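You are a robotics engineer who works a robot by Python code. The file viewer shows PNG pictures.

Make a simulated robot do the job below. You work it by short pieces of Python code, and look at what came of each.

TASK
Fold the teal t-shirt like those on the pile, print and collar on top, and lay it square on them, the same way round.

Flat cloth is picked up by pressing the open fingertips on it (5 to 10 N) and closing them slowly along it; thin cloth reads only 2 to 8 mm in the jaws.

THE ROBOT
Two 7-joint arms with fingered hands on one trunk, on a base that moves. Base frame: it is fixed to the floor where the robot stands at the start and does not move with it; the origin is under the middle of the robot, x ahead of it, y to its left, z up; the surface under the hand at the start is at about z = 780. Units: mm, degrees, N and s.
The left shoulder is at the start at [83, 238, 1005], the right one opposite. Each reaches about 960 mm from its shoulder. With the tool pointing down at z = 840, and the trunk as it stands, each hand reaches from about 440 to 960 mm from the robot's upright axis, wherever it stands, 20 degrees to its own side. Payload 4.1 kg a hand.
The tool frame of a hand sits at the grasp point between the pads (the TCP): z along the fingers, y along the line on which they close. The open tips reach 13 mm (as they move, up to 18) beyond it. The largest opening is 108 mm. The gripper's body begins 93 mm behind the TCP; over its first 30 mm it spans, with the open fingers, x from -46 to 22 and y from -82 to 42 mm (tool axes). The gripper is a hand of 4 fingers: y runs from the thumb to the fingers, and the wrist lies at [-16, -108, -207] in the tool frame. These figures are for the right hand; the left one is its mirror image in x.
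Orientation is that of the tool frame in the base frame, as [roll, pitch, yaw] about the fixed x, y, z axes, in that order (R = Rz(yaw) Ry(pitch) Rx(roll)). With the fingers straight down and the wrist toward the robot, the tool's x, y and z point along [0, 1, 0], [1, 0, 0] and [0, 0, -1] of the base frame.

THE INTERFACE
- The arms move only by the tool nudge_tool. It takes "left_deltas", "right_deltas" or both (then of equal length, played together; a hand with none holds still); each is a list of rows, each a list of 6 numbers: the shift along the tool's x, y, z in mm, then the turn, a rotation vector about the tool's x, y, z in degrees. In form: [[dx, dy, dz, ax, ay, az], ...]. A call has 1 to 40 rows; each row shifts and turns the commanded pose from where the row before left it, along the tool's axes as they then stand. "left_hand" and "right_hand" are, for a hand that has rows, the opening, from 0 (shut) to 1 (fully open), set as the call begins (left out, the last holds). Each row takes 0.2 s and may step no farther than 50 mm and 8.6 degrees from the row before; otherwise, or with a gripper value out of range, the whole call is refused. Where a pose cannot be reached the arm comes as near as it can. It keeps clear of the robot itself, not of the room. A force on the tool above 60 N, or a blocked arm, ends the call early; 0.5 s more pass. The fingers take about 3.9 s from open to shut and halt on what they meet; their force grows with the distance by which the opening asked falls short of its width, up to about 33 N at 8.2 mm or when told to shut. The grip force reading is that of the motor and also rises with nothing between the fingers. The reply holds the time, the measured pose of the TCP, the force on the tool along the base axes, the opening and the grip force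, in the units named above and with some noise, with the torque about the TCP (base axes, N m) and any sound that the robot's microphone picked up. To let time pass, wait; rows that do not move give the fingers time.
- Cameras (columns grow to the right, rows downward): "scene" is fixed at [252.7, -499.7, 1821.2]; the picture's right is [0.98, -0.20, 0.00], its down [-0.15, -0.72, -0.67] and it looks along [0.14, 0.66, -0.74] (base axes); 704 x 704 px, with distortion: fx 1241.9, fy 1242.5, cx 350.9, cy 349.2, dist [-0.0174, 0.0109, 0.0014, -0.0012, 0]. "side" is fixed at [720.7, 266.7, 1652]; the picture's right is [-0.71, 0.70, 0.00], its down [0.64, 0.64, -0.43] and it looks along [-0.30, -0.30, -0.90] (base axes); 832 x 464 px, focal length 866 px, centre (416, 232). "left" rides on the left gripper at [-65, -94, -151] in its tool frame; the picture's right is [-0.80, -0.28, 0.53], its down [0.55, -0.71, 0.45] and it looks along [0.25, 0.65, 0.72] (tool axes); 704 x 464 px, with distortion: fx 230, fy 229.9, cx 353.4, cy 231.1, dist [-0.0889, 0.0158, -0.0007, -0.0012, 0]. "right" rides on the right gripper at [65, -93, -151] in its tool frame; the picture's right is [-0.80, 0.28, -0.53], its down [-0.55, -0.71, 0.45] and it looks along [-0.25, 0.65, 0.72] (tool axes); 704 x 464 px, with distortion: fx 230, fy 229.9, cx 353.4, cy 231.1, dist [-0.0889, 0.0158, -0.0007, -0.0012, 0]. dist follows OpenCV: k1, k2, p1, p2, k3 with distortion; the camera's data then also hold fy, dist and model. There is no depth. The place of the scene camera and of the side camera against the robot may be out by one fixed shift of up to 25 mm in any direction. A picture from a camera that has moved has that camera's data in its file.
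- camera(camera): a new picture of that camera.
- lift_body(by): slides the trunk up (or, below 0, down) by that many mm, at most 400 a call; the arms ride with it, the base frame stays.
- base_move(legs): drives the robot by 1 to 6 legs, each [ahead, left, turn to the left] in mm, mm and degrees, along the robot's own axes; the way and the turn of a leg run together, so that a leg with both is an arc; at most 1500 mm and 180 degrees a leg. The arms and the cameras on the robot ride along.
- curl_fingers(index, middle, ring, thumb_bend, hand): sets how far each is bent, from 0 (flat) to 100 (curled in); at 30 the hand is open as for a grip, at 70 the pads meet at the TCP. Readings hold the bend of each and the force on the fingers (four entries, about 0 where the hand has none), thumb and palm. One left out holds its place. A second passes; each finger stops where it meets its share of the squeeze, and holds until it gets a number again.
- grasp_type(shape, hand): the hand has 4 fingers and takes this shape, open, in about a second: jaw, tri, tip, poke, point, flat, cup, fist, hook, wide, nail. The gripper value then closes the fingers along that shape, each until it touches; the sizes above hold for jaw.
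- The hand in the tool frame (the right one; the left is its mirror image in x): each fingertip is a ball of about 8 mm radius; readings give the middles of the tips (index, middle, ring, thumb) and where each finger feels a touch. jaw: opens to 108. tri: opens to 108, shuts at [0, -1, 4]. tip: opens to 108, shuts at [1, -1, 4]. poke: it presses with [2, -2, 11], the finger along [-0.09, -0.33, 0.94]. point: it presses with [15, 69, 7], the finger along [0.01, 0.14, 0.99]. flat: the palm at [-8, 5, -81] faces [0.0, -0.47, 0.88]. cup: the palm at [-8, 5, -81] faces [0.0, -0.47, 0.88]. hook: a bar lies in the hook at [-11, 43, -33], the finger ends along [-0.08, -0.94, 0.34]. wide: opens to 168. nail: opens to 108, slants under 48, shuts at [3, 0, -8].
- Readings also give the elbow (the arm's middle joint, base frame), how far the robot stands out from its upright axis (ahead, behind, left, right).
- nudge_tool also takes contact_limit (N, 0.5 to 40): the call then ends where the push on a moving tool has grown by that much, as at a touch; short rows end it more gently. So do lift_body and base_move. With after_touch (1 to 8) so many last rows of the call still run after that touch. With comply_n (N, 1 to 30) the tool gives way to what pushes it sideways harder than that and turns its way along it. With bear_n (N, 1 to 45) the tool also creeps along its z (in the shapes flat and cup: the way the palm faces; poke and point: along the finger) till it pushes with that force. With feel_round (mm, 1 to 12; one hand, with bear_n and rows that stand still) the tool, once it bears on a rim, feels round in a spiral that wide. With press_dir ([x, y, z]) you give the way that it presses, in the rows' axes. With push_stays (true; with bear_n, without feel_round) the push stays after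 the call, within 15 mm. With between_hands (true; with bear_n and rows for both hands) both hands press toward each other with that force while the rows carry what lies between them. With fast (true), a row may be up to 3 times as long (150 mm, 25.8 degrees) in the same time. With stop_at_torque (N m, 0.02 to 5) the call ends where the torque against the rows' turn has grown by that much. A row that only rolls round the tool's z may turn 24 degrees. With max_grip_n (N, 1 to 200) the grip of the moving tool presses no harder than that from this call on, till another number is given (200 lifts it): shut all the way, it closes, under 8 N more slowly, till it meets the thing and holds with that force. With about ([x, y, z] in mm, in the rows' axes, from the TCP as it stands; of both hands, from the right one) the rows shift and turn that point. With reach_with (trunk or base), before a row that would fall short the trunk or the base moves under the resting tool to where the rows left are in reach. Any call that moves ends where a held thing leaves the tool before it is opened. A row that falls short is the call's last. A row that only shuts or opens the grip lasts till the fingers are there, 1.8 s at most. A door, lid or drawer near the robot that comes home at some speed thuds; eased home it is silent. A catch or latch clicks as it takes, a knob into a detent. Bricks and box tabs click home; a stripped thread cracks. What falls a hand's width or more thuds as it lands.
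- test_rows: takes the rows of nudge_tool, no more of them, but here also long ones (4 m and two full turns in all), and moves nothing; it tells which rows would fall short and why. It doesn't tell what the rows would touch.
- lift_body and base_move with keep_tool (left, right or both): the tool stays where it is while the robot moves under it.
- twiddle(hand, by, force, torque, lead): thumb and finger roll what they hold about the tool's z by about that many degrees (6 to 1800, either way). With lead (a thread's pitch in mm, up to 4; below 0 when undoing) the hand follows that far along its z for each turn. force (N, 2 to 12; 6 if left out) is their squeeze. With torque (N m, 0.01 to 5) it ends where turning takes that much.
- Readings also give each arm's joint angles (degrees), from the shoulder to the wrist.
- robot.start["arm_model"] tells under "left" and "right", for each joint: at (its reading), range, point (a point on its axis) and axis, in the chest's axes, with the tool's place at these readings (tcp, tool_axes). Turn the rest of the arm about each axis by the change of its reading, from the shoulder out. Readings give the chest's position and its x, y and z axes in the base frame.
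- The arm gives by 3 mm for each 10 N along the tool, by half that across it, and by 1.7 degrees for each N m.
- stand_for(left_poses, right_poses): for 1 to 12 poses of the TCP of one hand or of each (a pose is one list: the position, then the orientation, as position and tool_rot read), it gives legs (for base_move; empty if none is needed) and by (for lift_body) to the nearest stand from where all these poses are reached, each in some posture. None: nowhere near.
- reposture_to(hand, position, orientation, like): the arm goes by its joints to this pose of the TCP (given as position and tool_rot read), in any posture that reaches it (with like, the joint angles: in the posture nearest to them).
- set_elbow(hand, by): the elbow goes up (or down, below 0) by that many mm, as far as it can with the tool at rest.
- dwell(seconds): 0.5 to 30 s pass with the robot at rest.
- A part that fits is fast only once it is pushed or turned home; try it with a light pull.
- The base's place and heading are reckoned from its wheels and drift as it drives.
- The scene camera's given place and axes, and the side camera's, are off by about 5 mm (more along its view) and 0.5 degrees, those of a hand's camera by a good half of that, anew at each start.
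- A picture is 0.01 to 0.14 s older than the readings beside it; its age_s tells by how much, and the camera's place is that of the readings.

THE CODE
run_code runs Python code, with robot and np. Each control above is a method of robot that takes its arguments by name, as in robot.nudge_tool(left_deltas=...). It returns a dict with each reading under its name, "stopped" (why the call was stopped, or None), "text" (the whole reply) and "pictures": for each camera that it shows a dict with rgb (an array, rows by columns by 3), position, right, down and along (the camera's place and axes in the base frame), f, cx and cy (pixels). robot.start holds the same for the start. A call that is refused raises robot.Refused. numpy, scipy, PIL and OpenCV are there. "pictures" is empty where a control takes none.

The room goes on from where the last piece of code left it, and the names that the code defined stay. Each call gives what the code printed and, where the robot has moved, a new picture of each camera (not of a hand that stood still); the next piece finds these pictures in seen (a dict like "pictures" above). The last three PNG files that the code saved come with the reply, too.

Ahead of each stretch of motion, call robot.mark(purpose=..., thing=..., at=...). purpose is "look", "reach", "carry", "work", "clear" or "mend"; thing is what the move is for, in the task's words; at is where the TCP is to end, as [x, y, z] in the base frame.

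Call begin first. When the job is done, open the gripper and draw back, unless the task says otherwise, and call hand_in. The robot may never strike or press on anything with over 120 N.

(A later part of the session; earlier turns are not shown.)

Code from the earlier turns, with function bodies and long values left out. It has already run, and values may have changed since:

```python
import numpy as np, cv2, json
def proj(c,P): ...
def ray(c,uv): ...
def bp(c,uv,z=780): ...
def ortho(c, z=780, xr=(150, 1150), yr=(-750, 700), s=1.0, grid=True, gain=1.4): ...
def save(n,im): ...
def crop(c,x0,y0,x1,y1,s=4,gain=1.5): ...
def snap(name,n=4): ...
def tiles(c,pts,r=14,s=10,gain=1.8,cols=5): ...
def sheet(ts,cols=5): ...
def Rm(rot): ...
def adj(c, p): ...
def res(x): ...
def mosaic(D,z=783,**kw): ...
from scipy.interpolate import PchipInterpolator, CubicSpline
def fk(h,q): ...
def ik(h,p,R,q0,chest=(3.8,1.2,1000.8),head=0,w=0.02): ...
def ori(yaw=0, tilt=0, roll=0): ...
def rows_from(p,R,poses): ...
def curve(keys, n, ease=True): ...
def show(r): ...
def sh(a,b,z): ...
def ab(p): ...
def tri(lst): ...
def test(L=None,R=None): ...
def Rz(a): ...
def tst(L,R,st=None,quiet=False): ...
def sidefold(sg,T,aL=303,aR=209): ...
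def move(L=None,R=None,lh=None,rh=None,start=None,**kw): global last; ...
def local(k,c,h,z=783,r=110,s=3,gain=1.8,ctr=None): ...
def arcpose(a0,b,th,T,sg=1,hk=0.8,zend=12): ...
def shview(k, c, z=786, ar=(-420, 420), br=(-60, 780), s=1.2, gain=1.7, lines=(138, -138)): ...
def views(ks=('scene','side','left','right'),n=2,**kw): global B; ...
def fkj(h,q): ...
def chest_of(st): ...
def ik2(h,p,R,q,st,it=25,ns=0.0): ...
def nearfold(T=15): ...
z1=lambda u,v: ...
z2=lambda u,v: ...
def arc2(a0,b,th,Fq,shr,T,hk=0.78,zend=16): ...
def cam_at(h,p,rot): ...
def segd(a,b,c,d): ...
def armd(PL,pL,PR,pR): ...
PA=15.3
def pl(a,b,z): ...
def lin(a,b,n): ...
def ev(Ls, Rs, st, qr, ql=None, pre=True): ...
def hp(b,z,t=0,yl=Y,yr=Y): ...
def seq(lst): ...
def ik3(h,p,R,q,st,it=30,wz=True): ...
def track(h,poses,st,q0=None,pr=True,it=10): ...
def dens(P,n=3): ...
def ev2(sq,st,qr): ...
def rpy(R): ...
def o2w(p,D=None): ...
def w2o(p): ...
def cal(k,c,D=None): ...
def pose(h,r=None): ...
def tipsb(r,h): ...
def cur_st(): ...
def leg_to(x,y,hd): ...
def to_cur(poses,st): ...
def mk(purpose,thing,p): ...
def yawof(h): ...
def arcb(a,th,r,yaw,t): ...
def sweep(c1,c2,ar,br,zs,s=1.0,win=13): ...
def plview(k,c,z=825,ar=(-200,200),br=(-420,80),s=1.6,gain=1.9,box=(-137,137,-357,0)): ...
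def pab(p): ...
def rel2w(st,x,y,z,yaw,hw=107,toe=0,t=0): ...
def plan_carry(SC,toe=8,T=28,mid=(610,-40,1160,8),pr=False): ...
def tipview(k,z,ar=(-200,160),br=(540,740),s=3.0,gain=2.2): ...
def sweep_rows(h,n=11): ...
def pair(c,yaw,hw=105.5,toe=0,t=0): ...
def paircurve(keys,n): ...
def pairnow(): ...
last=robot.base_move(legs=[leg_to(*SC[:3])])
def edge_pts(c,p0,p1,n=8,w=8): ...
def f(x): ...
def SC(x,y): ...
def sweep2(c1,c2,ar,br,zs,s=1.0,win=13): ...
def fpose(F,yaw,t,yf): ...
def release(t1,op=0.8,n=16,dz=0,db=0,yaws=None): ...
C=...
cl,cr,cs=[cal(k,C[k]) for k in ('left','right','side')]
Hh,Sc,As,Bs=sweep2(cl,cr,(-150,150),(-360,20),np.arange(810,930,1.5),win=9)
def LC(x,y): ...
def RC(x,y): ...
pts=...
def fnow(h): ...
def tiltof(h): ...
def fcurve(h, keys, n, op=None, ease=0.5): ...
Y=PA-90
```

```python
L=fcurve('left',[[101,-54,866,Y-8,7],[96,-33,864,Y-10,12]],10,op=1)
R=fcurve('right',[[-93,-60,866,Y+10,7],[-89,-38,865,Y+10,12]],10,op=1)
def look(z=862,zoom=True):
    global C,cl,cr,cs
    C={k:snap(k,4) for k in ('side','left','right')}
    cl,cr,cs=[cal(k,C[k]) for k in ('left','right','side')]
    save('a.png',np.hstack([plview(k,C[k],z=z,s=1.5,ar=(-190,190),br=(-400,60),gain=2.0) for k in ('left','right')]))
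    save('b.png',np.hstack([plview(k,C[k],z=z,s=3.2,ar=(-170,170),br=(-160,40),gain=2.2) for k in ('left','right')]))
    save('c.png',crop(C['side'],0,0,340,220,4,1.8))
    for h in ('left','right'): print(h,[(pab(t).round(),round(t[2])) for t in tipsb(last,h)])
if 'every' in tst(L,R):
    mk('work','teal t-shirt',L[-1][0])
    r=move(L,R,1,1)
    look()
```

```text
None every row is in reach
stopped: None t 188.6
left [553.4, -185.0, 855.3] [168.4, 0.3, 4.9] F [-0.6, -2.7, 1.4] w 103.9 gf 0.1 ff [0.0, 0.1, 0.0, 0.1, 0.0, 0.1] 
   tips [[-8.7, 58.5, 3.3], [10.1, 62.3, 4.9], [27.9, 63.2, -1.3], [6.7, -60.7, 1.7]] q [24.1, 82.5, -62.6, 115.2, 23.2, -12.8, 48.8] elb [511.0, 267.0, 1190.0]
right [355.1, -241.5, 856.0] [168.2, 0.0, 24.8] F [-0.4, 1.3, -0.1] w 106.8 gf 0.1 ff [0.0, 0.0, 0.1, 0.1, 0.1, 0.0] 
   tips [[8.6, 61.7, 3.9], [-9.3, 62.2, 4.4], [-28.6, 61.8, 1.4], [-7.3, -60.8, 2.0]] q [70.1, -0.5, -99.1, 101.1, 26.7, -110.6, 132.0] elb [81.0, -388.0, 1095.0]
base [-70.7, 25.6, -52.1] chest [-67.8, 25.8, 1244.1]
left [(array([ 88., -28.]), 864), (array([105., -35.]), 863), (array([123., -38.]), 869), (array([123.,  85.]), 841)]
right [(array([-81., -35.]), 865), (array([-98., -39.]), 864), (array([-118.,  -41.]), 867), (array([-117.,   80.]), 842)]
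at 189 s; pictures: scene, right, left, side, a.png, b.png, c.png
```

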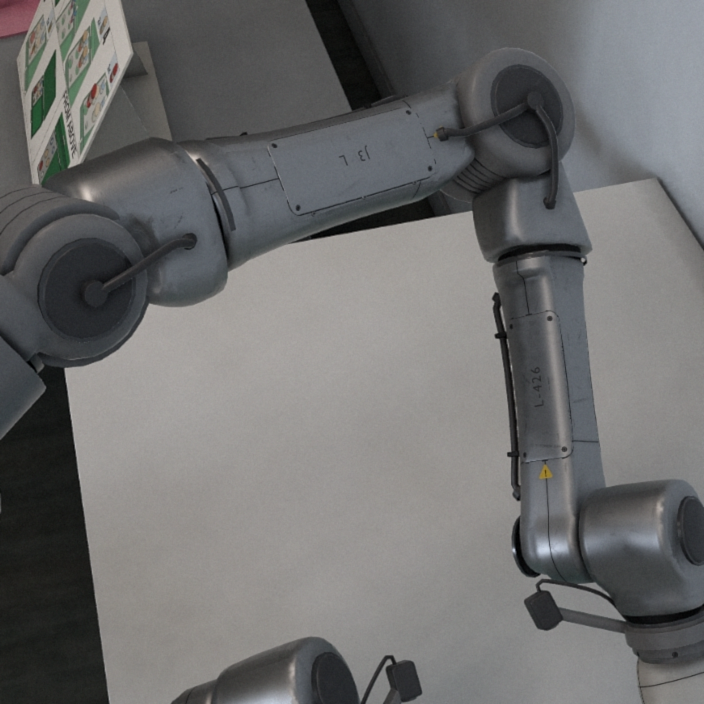

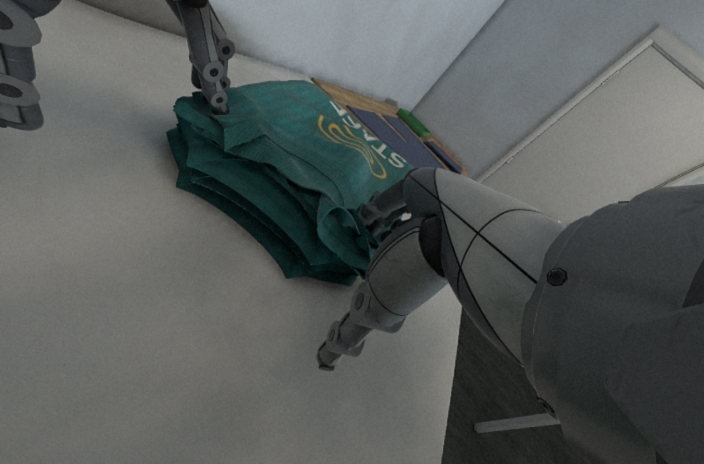

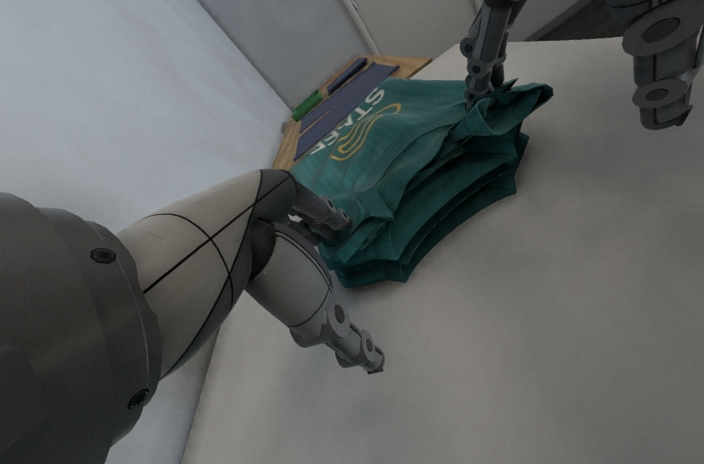

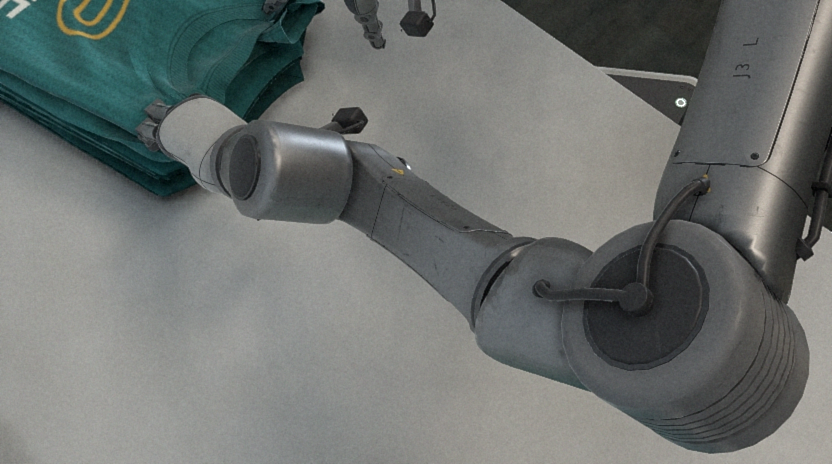

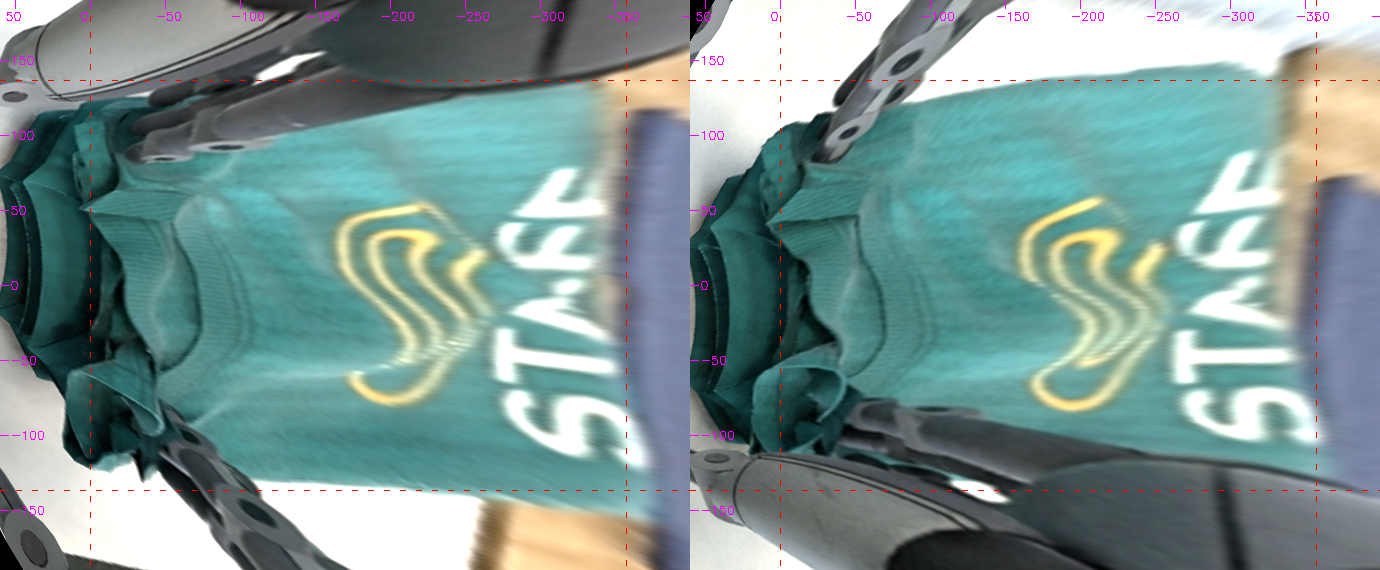

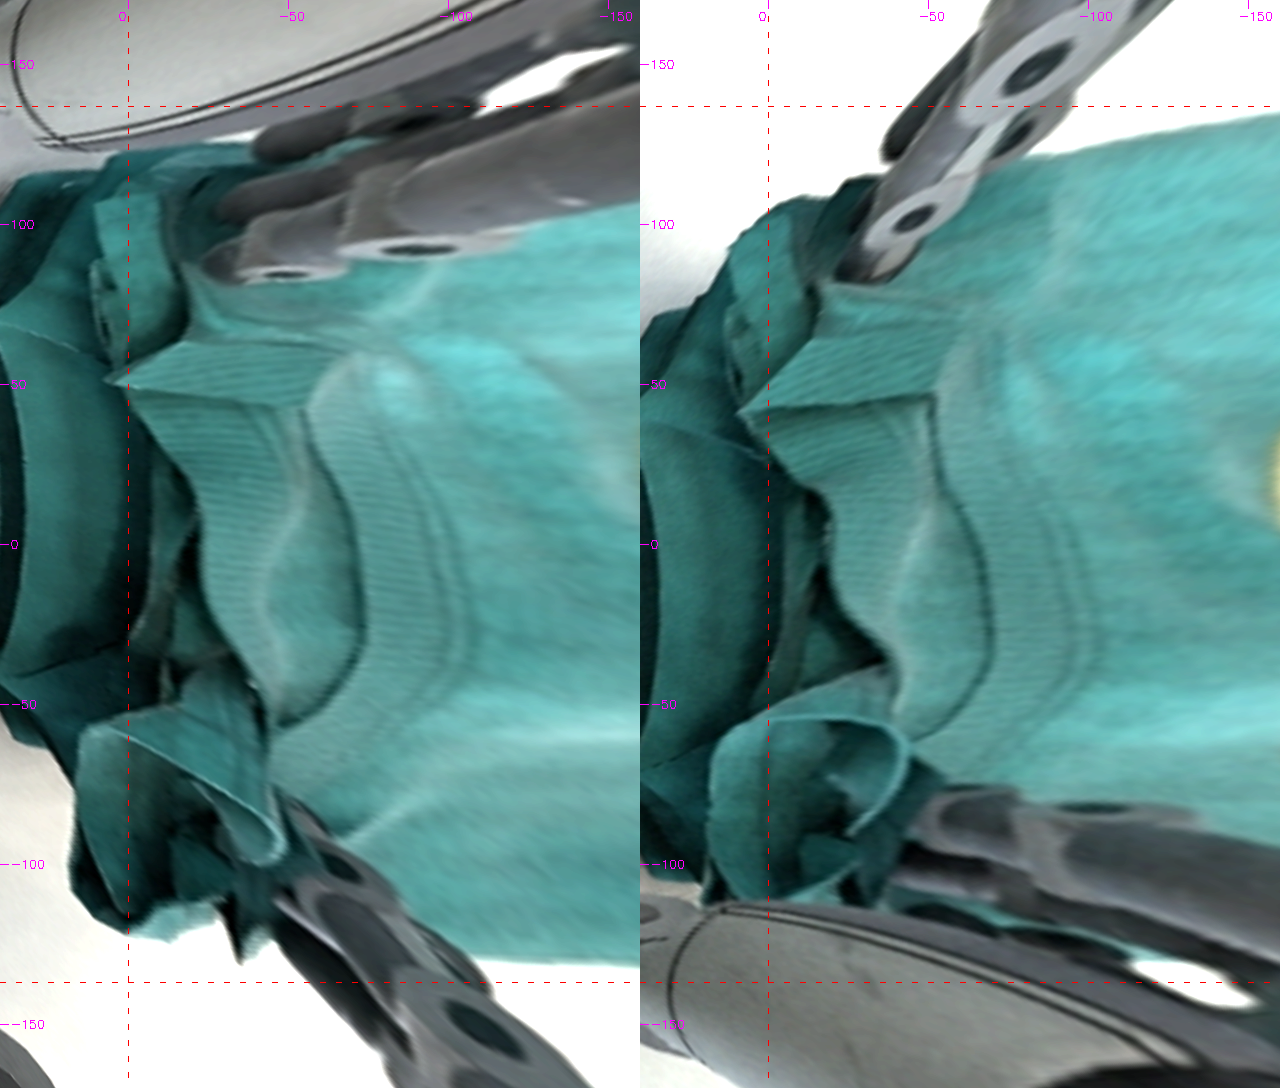

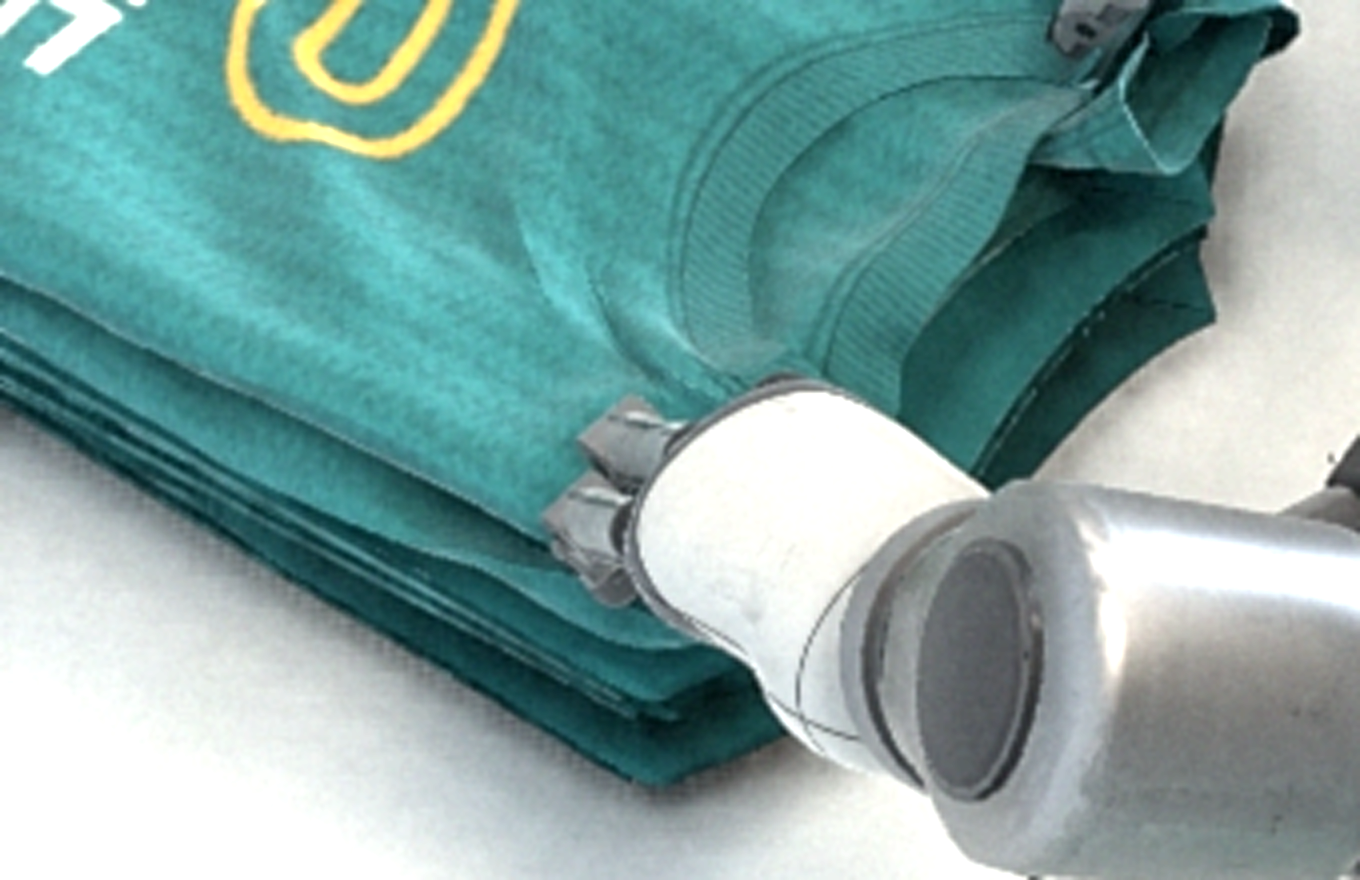

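```python
L=fcurve('left',[[100,-12,862,Y-9,11],[106,18,859,Y-8,9]],11)
R=fcurve('right',[[-90,-14,863,Y+9,11],[-95,26,859,Y+8,8]],11)
if 'every' in tst(L,R):
    mk('work','teal t-shirt',R[-1][0])
    r=move(L,R)
    look()
```

```text
None every row is in reach
stopped: None t 191.6
left [548.6, -133.7, 853.4] [170.8, -0.1, 6.4] F [-0.3, -2.1, -0.2] w 103.9 gf 0.1 ff [0.1, 0.0, 0.1, 0.1, 0.0, 0.1] 
   tips [[-8.7, 58.5, 3.3], [10.1, 62.3, 4.9], [27.9, 63.2, -1.3], [6.7, -60.7, 1.7]] q [14.8, 87.1, -57.2, 118.5, 19.4, -12.3, 51.6] elb [496.0, 301.0, 1209.0]
right [334.8, -180.9, 855.1] [171.9, 0.0, 23.3] F [0.2, 0.3, -0.8] w 103.6 gf 0.0 ff [0.0, 0.0, 0.0, 0.0, 0.0, 0.0] 
   tips [[8.9, 60.3, 4.4], [-9.3, 62.2, 4.4], [-28.6, 61.8, 1.4], [-6.0, -61.5, 1.6]] q [73.0, -5.9, -100.5, 103.7, 35.9, -113.3, 141.4] elb [106.0, -359.0, 1107.0]
base [-70.7, 25.6, -52.1] chest [-67.8, 26.2, 1244.6]
left [(array([97., 22.]), 859), (array([116.,  15.]), 859), (array([133.,  13.]), 865), (array([130., 136.]), 842)]
right [(array([-86.,  29.]), 859), (array([-104.,   24.]), 860), (array([-123.,   22.]), 862), (array([-119.,  146.]), 845)]
at 192 s; pictures: scene, right, left, side, a.png, b.png, c.png
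```

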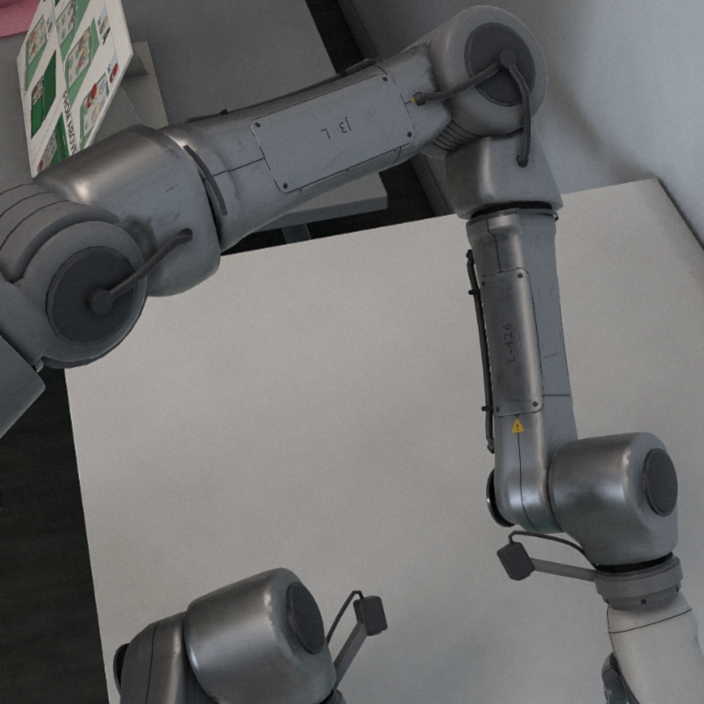

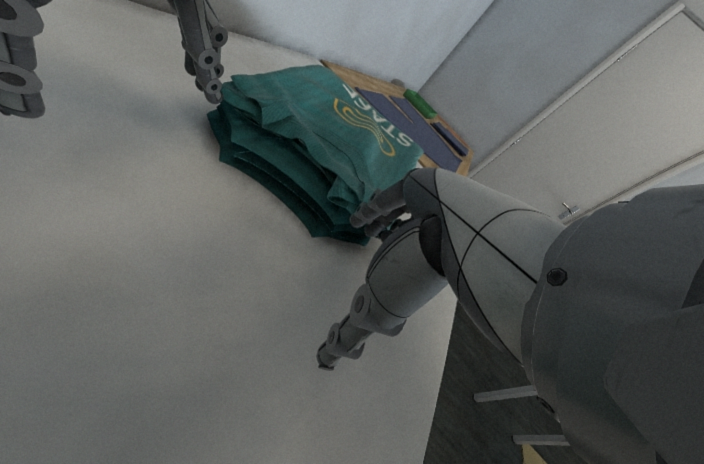

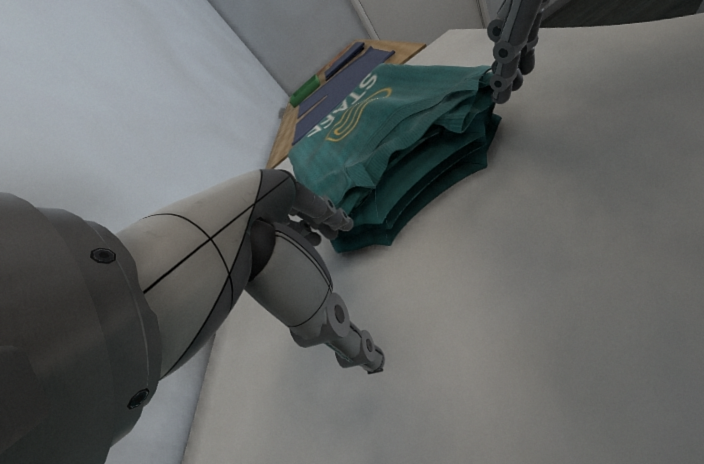

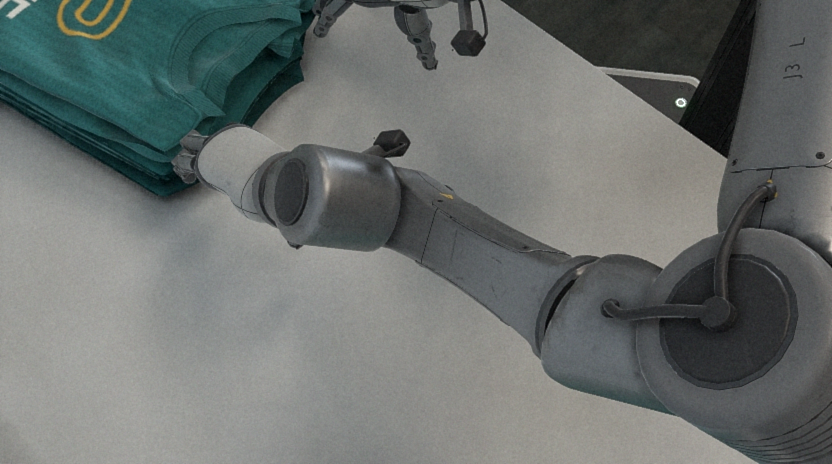

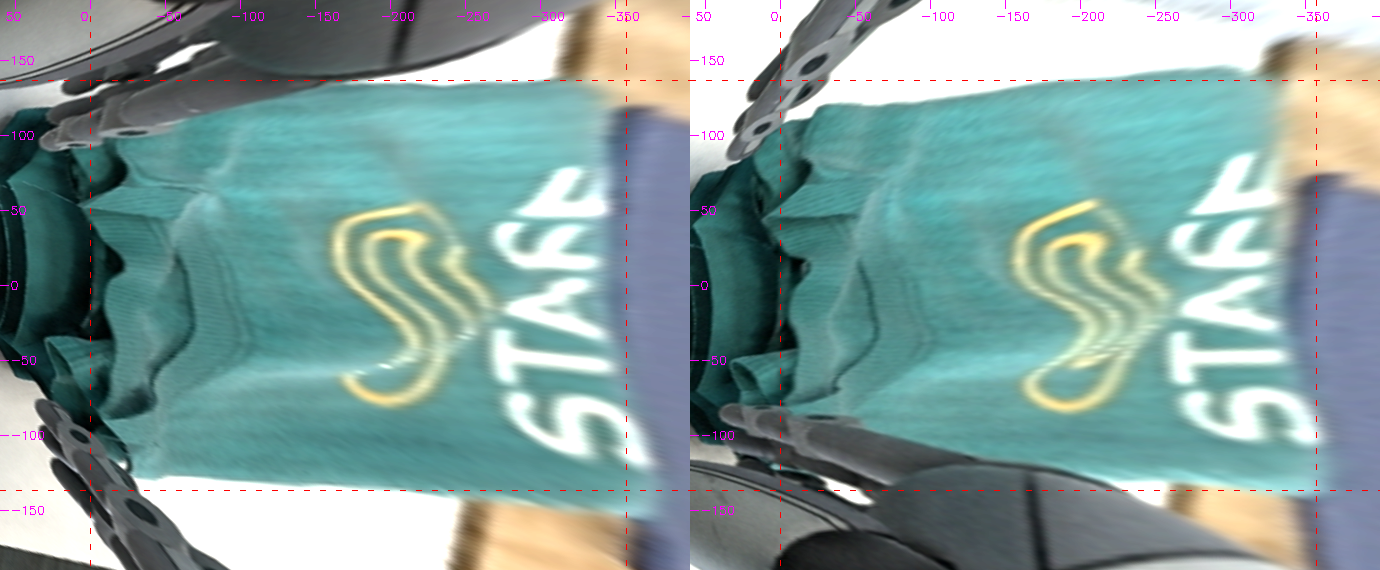

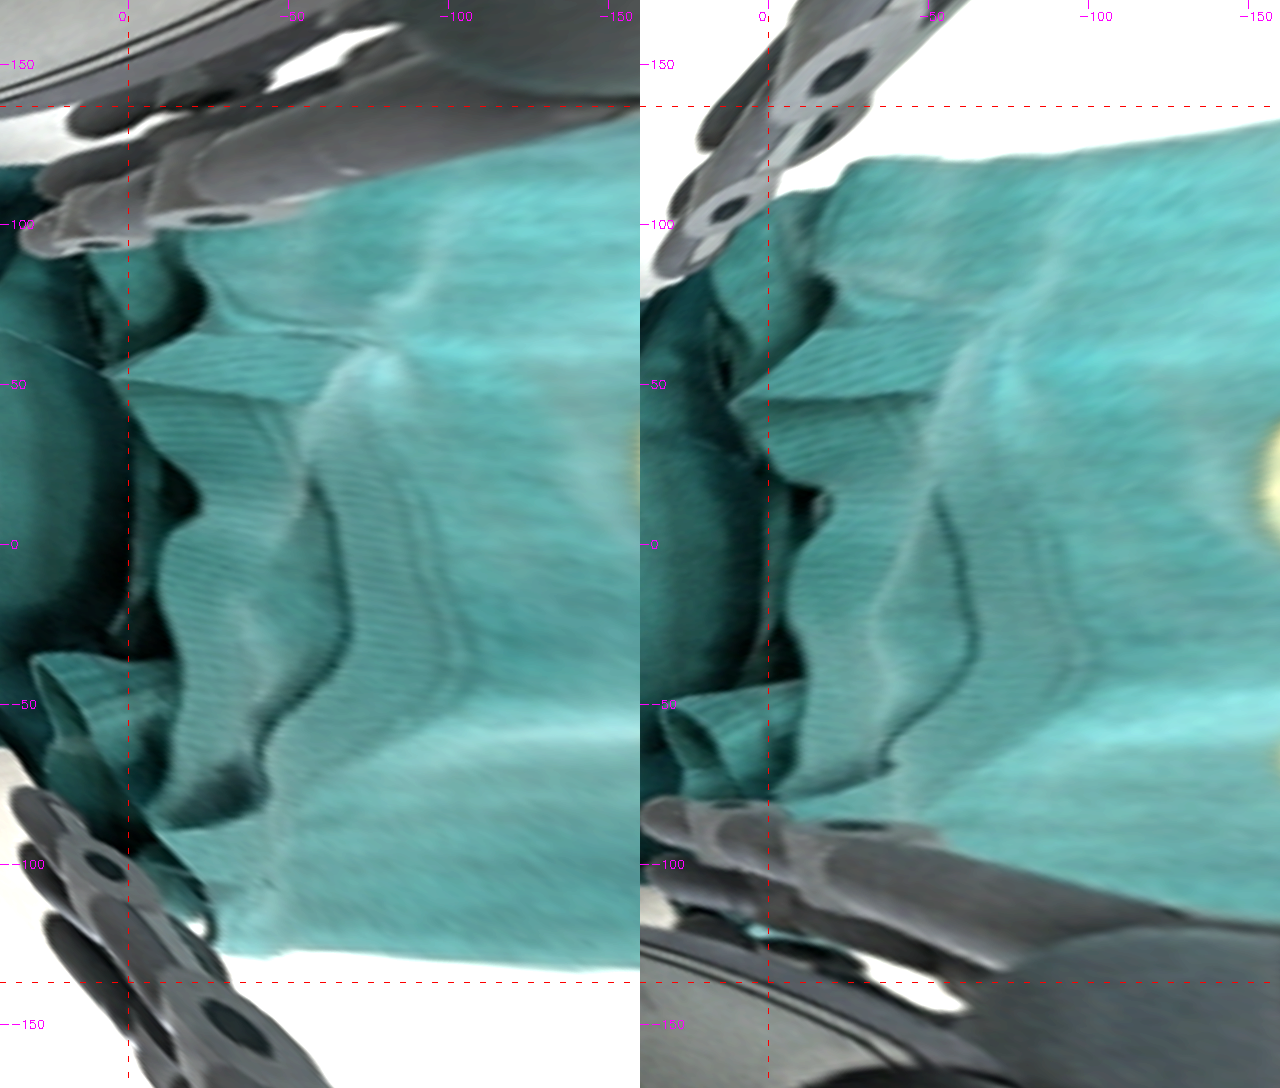

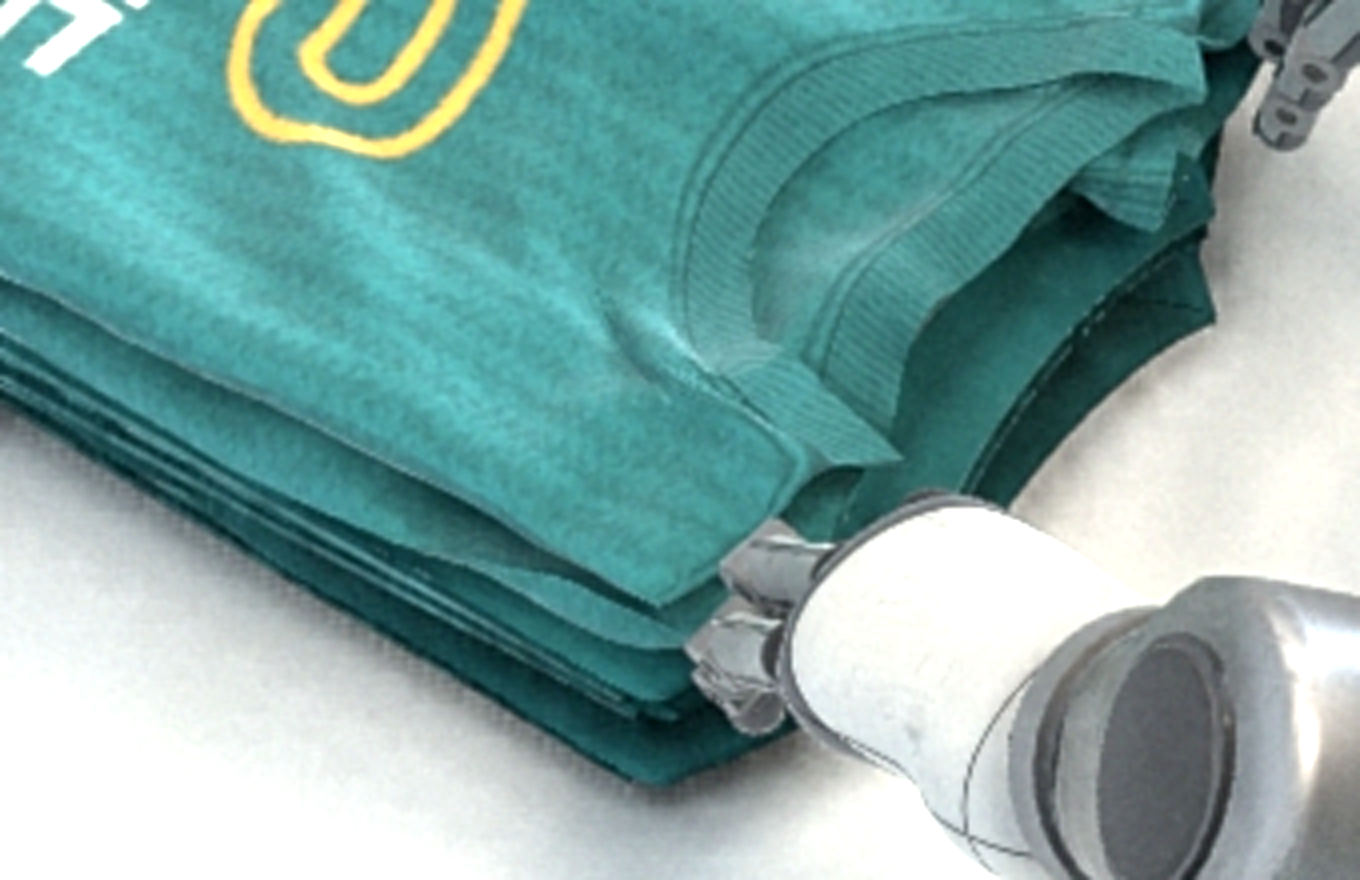

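```python
for (aa,bb,zz,tl) in ((165,30,1030,-14),(165,0,1040,-18)):
    L=curve([pose('left'),(pl(125,80,905),ori(Y-8,3)),(pl(aa,bb,zz),ori(Y-8,tl))],9)
    R=curve([pose('right'),(pl(-115,85,905),ori(Y+8,2)),(pl(-aa,bb,zz),ori(Y+8,tl))],9)
    tst(L,R)
    _=track('left',L[2::3],cur_st());_=track('right',R[2::3],cur_st())
```

```text
None every row is in reach
   l [ 563. -118.  908.] [ 36.  96. -73. 125.  44. -18.  39.] err 0 mg 19 elb [ 510.  291. 1282.]
   l [ 589. -132.  982.] [ 56.  96. -74. 124.  80. -39.  16.] err 0 mg 20 elb [ 518.  266. 1318.]
   l [ 614. -156. 1030.] [ 66.  91. -71. 116.  91. -55.  10.] err 0 mg 28 elb [ 533.  227. 1320.]
   r [ 328. -177.  911.] [  89.   -0.  -98.  113.   55. -104.  150.] err 0 mg 11 elb [ 135. -381. 1211.]
   r [ 310. -207.  983.] [101.  12. -93. 122.  70. -91. 148.] err 0 mg 22 elb [ 107. -423. 1317.]
   r [ 296. -243. 1030.] [106.  22. -91. 125.  78. -84. 140.] err 0 mg 19 elb [  62. -456. 1371.]
None every row is in reach
   l [ 565. -118.  914.] [ 39.  96. -74. 126.  47. -20.  36.] err 0 mg 18 elb [ 511.  290. 1288.]
   l [ 594. -144.  992.] [ 59.  94. -73. 122.  83. -45.  15.] err 0 mg 22 elb [ 526.  249. 1314.]
   l [ 622. -184. 1040.] [ 70.  85. -71. 110.  93. -63.  10.] err 0 mg 34 elb [ 546.  186. 1312.]
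   r [ 327. -179.  916.] [  89.    0.  -97.  114.   56. -104.  150.] err 0 mg 11 elb [ 134. -385. 1216.]
   r [ 313. -220.  993.] [100.  15. -92. 121.  72. -90. 144.] err 0 mg 23 elb [  93. -438. 1322.]
   r [ 304. -272. 1040.] [103.  26. -89. 121.  81. -82. 132.] err 0 mg 23 elb [  40. -477. 1364.]
at 192 s; pictures: scene, side
```

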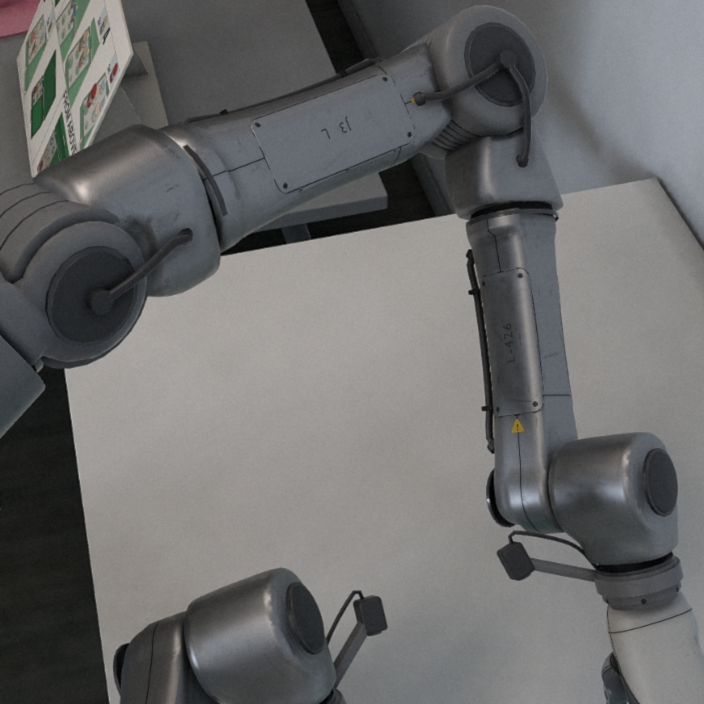

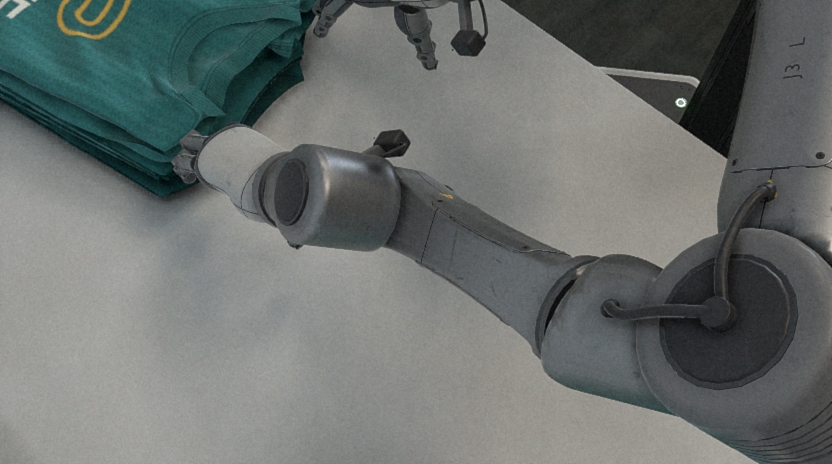

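```python
L=curve([pose('left'),(pl(125,82,905),ori(Y-8,3)),(pl(165,5,1040),ori(Y-8,-17))],9)
R=curve([pose('right'),(pl(-115,88,905),ori(Y+8,2)),(pl(-165,5,1040),ori(Y+8,-17))],9)
SIDE1=C['side']
if 'every' in tst(L,R):
    mk('clear','teal t-shirt',R[-1][0])
    r=move(L,R)
    look()
```

```text
None every row is in reach
stopped: None t 193.9
left [615.7, -191.3, 1041.3] [-163.1, 0.0, 6.8] F [-0.8, 0.7, 0.1] w 103.9 gf 0.1 ff [0.0, 0.1, 0.0, 0.1, 0.1, 0.1] 
   tips [[-8.7, 58.5, 3.3], [10.3, 61.2, 4.8], [27.9, 63.2, -1.3], [6.7, -60.7, 1.7]] q [72.6, 86.9, -74.7, 111.4, 93.5, -60.0, 10.0] elb [537.0, 187.0, 1324.0]
right [296.6, -276.2, 1039.7] [-163.1, -0.2, 22.3] F [-0.4, -0.8, -1.9] w 103.6 gf 0.1 ff [0.0, 0.0, 0.0, 0.0, 0.1, 0.0] 
   tips [[8.9, 60.3, 4.4], [-9.3, 62.2, 4.4], [-28.6, 61.8, 1.4], [-6.0, -61.5, 1.6]] q [95.1, 24.4, -80.7, 122.1, 76.7, -93.6, 132.3] elb [30.0, -493.0, 1309.0]
base [-70.7, 25.6, -52.1] chest [-67.9, 23.9, 1244.2]
left [(array([149., -48.]), 1021), (array([167., -53.]), 1019), (array([184., -59.]), 1024), (array([180.,  62.]), 1057)]
right [(array([-149.,  -50.]), 1018), (array([-167.,  -54.]), 1017), (array([-186.,  -57.]), 1020), (array([-179.,   63.]), 1056)]
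at 194 s; pictures: scene, right, left, side, a.png, b.png, c.png
```

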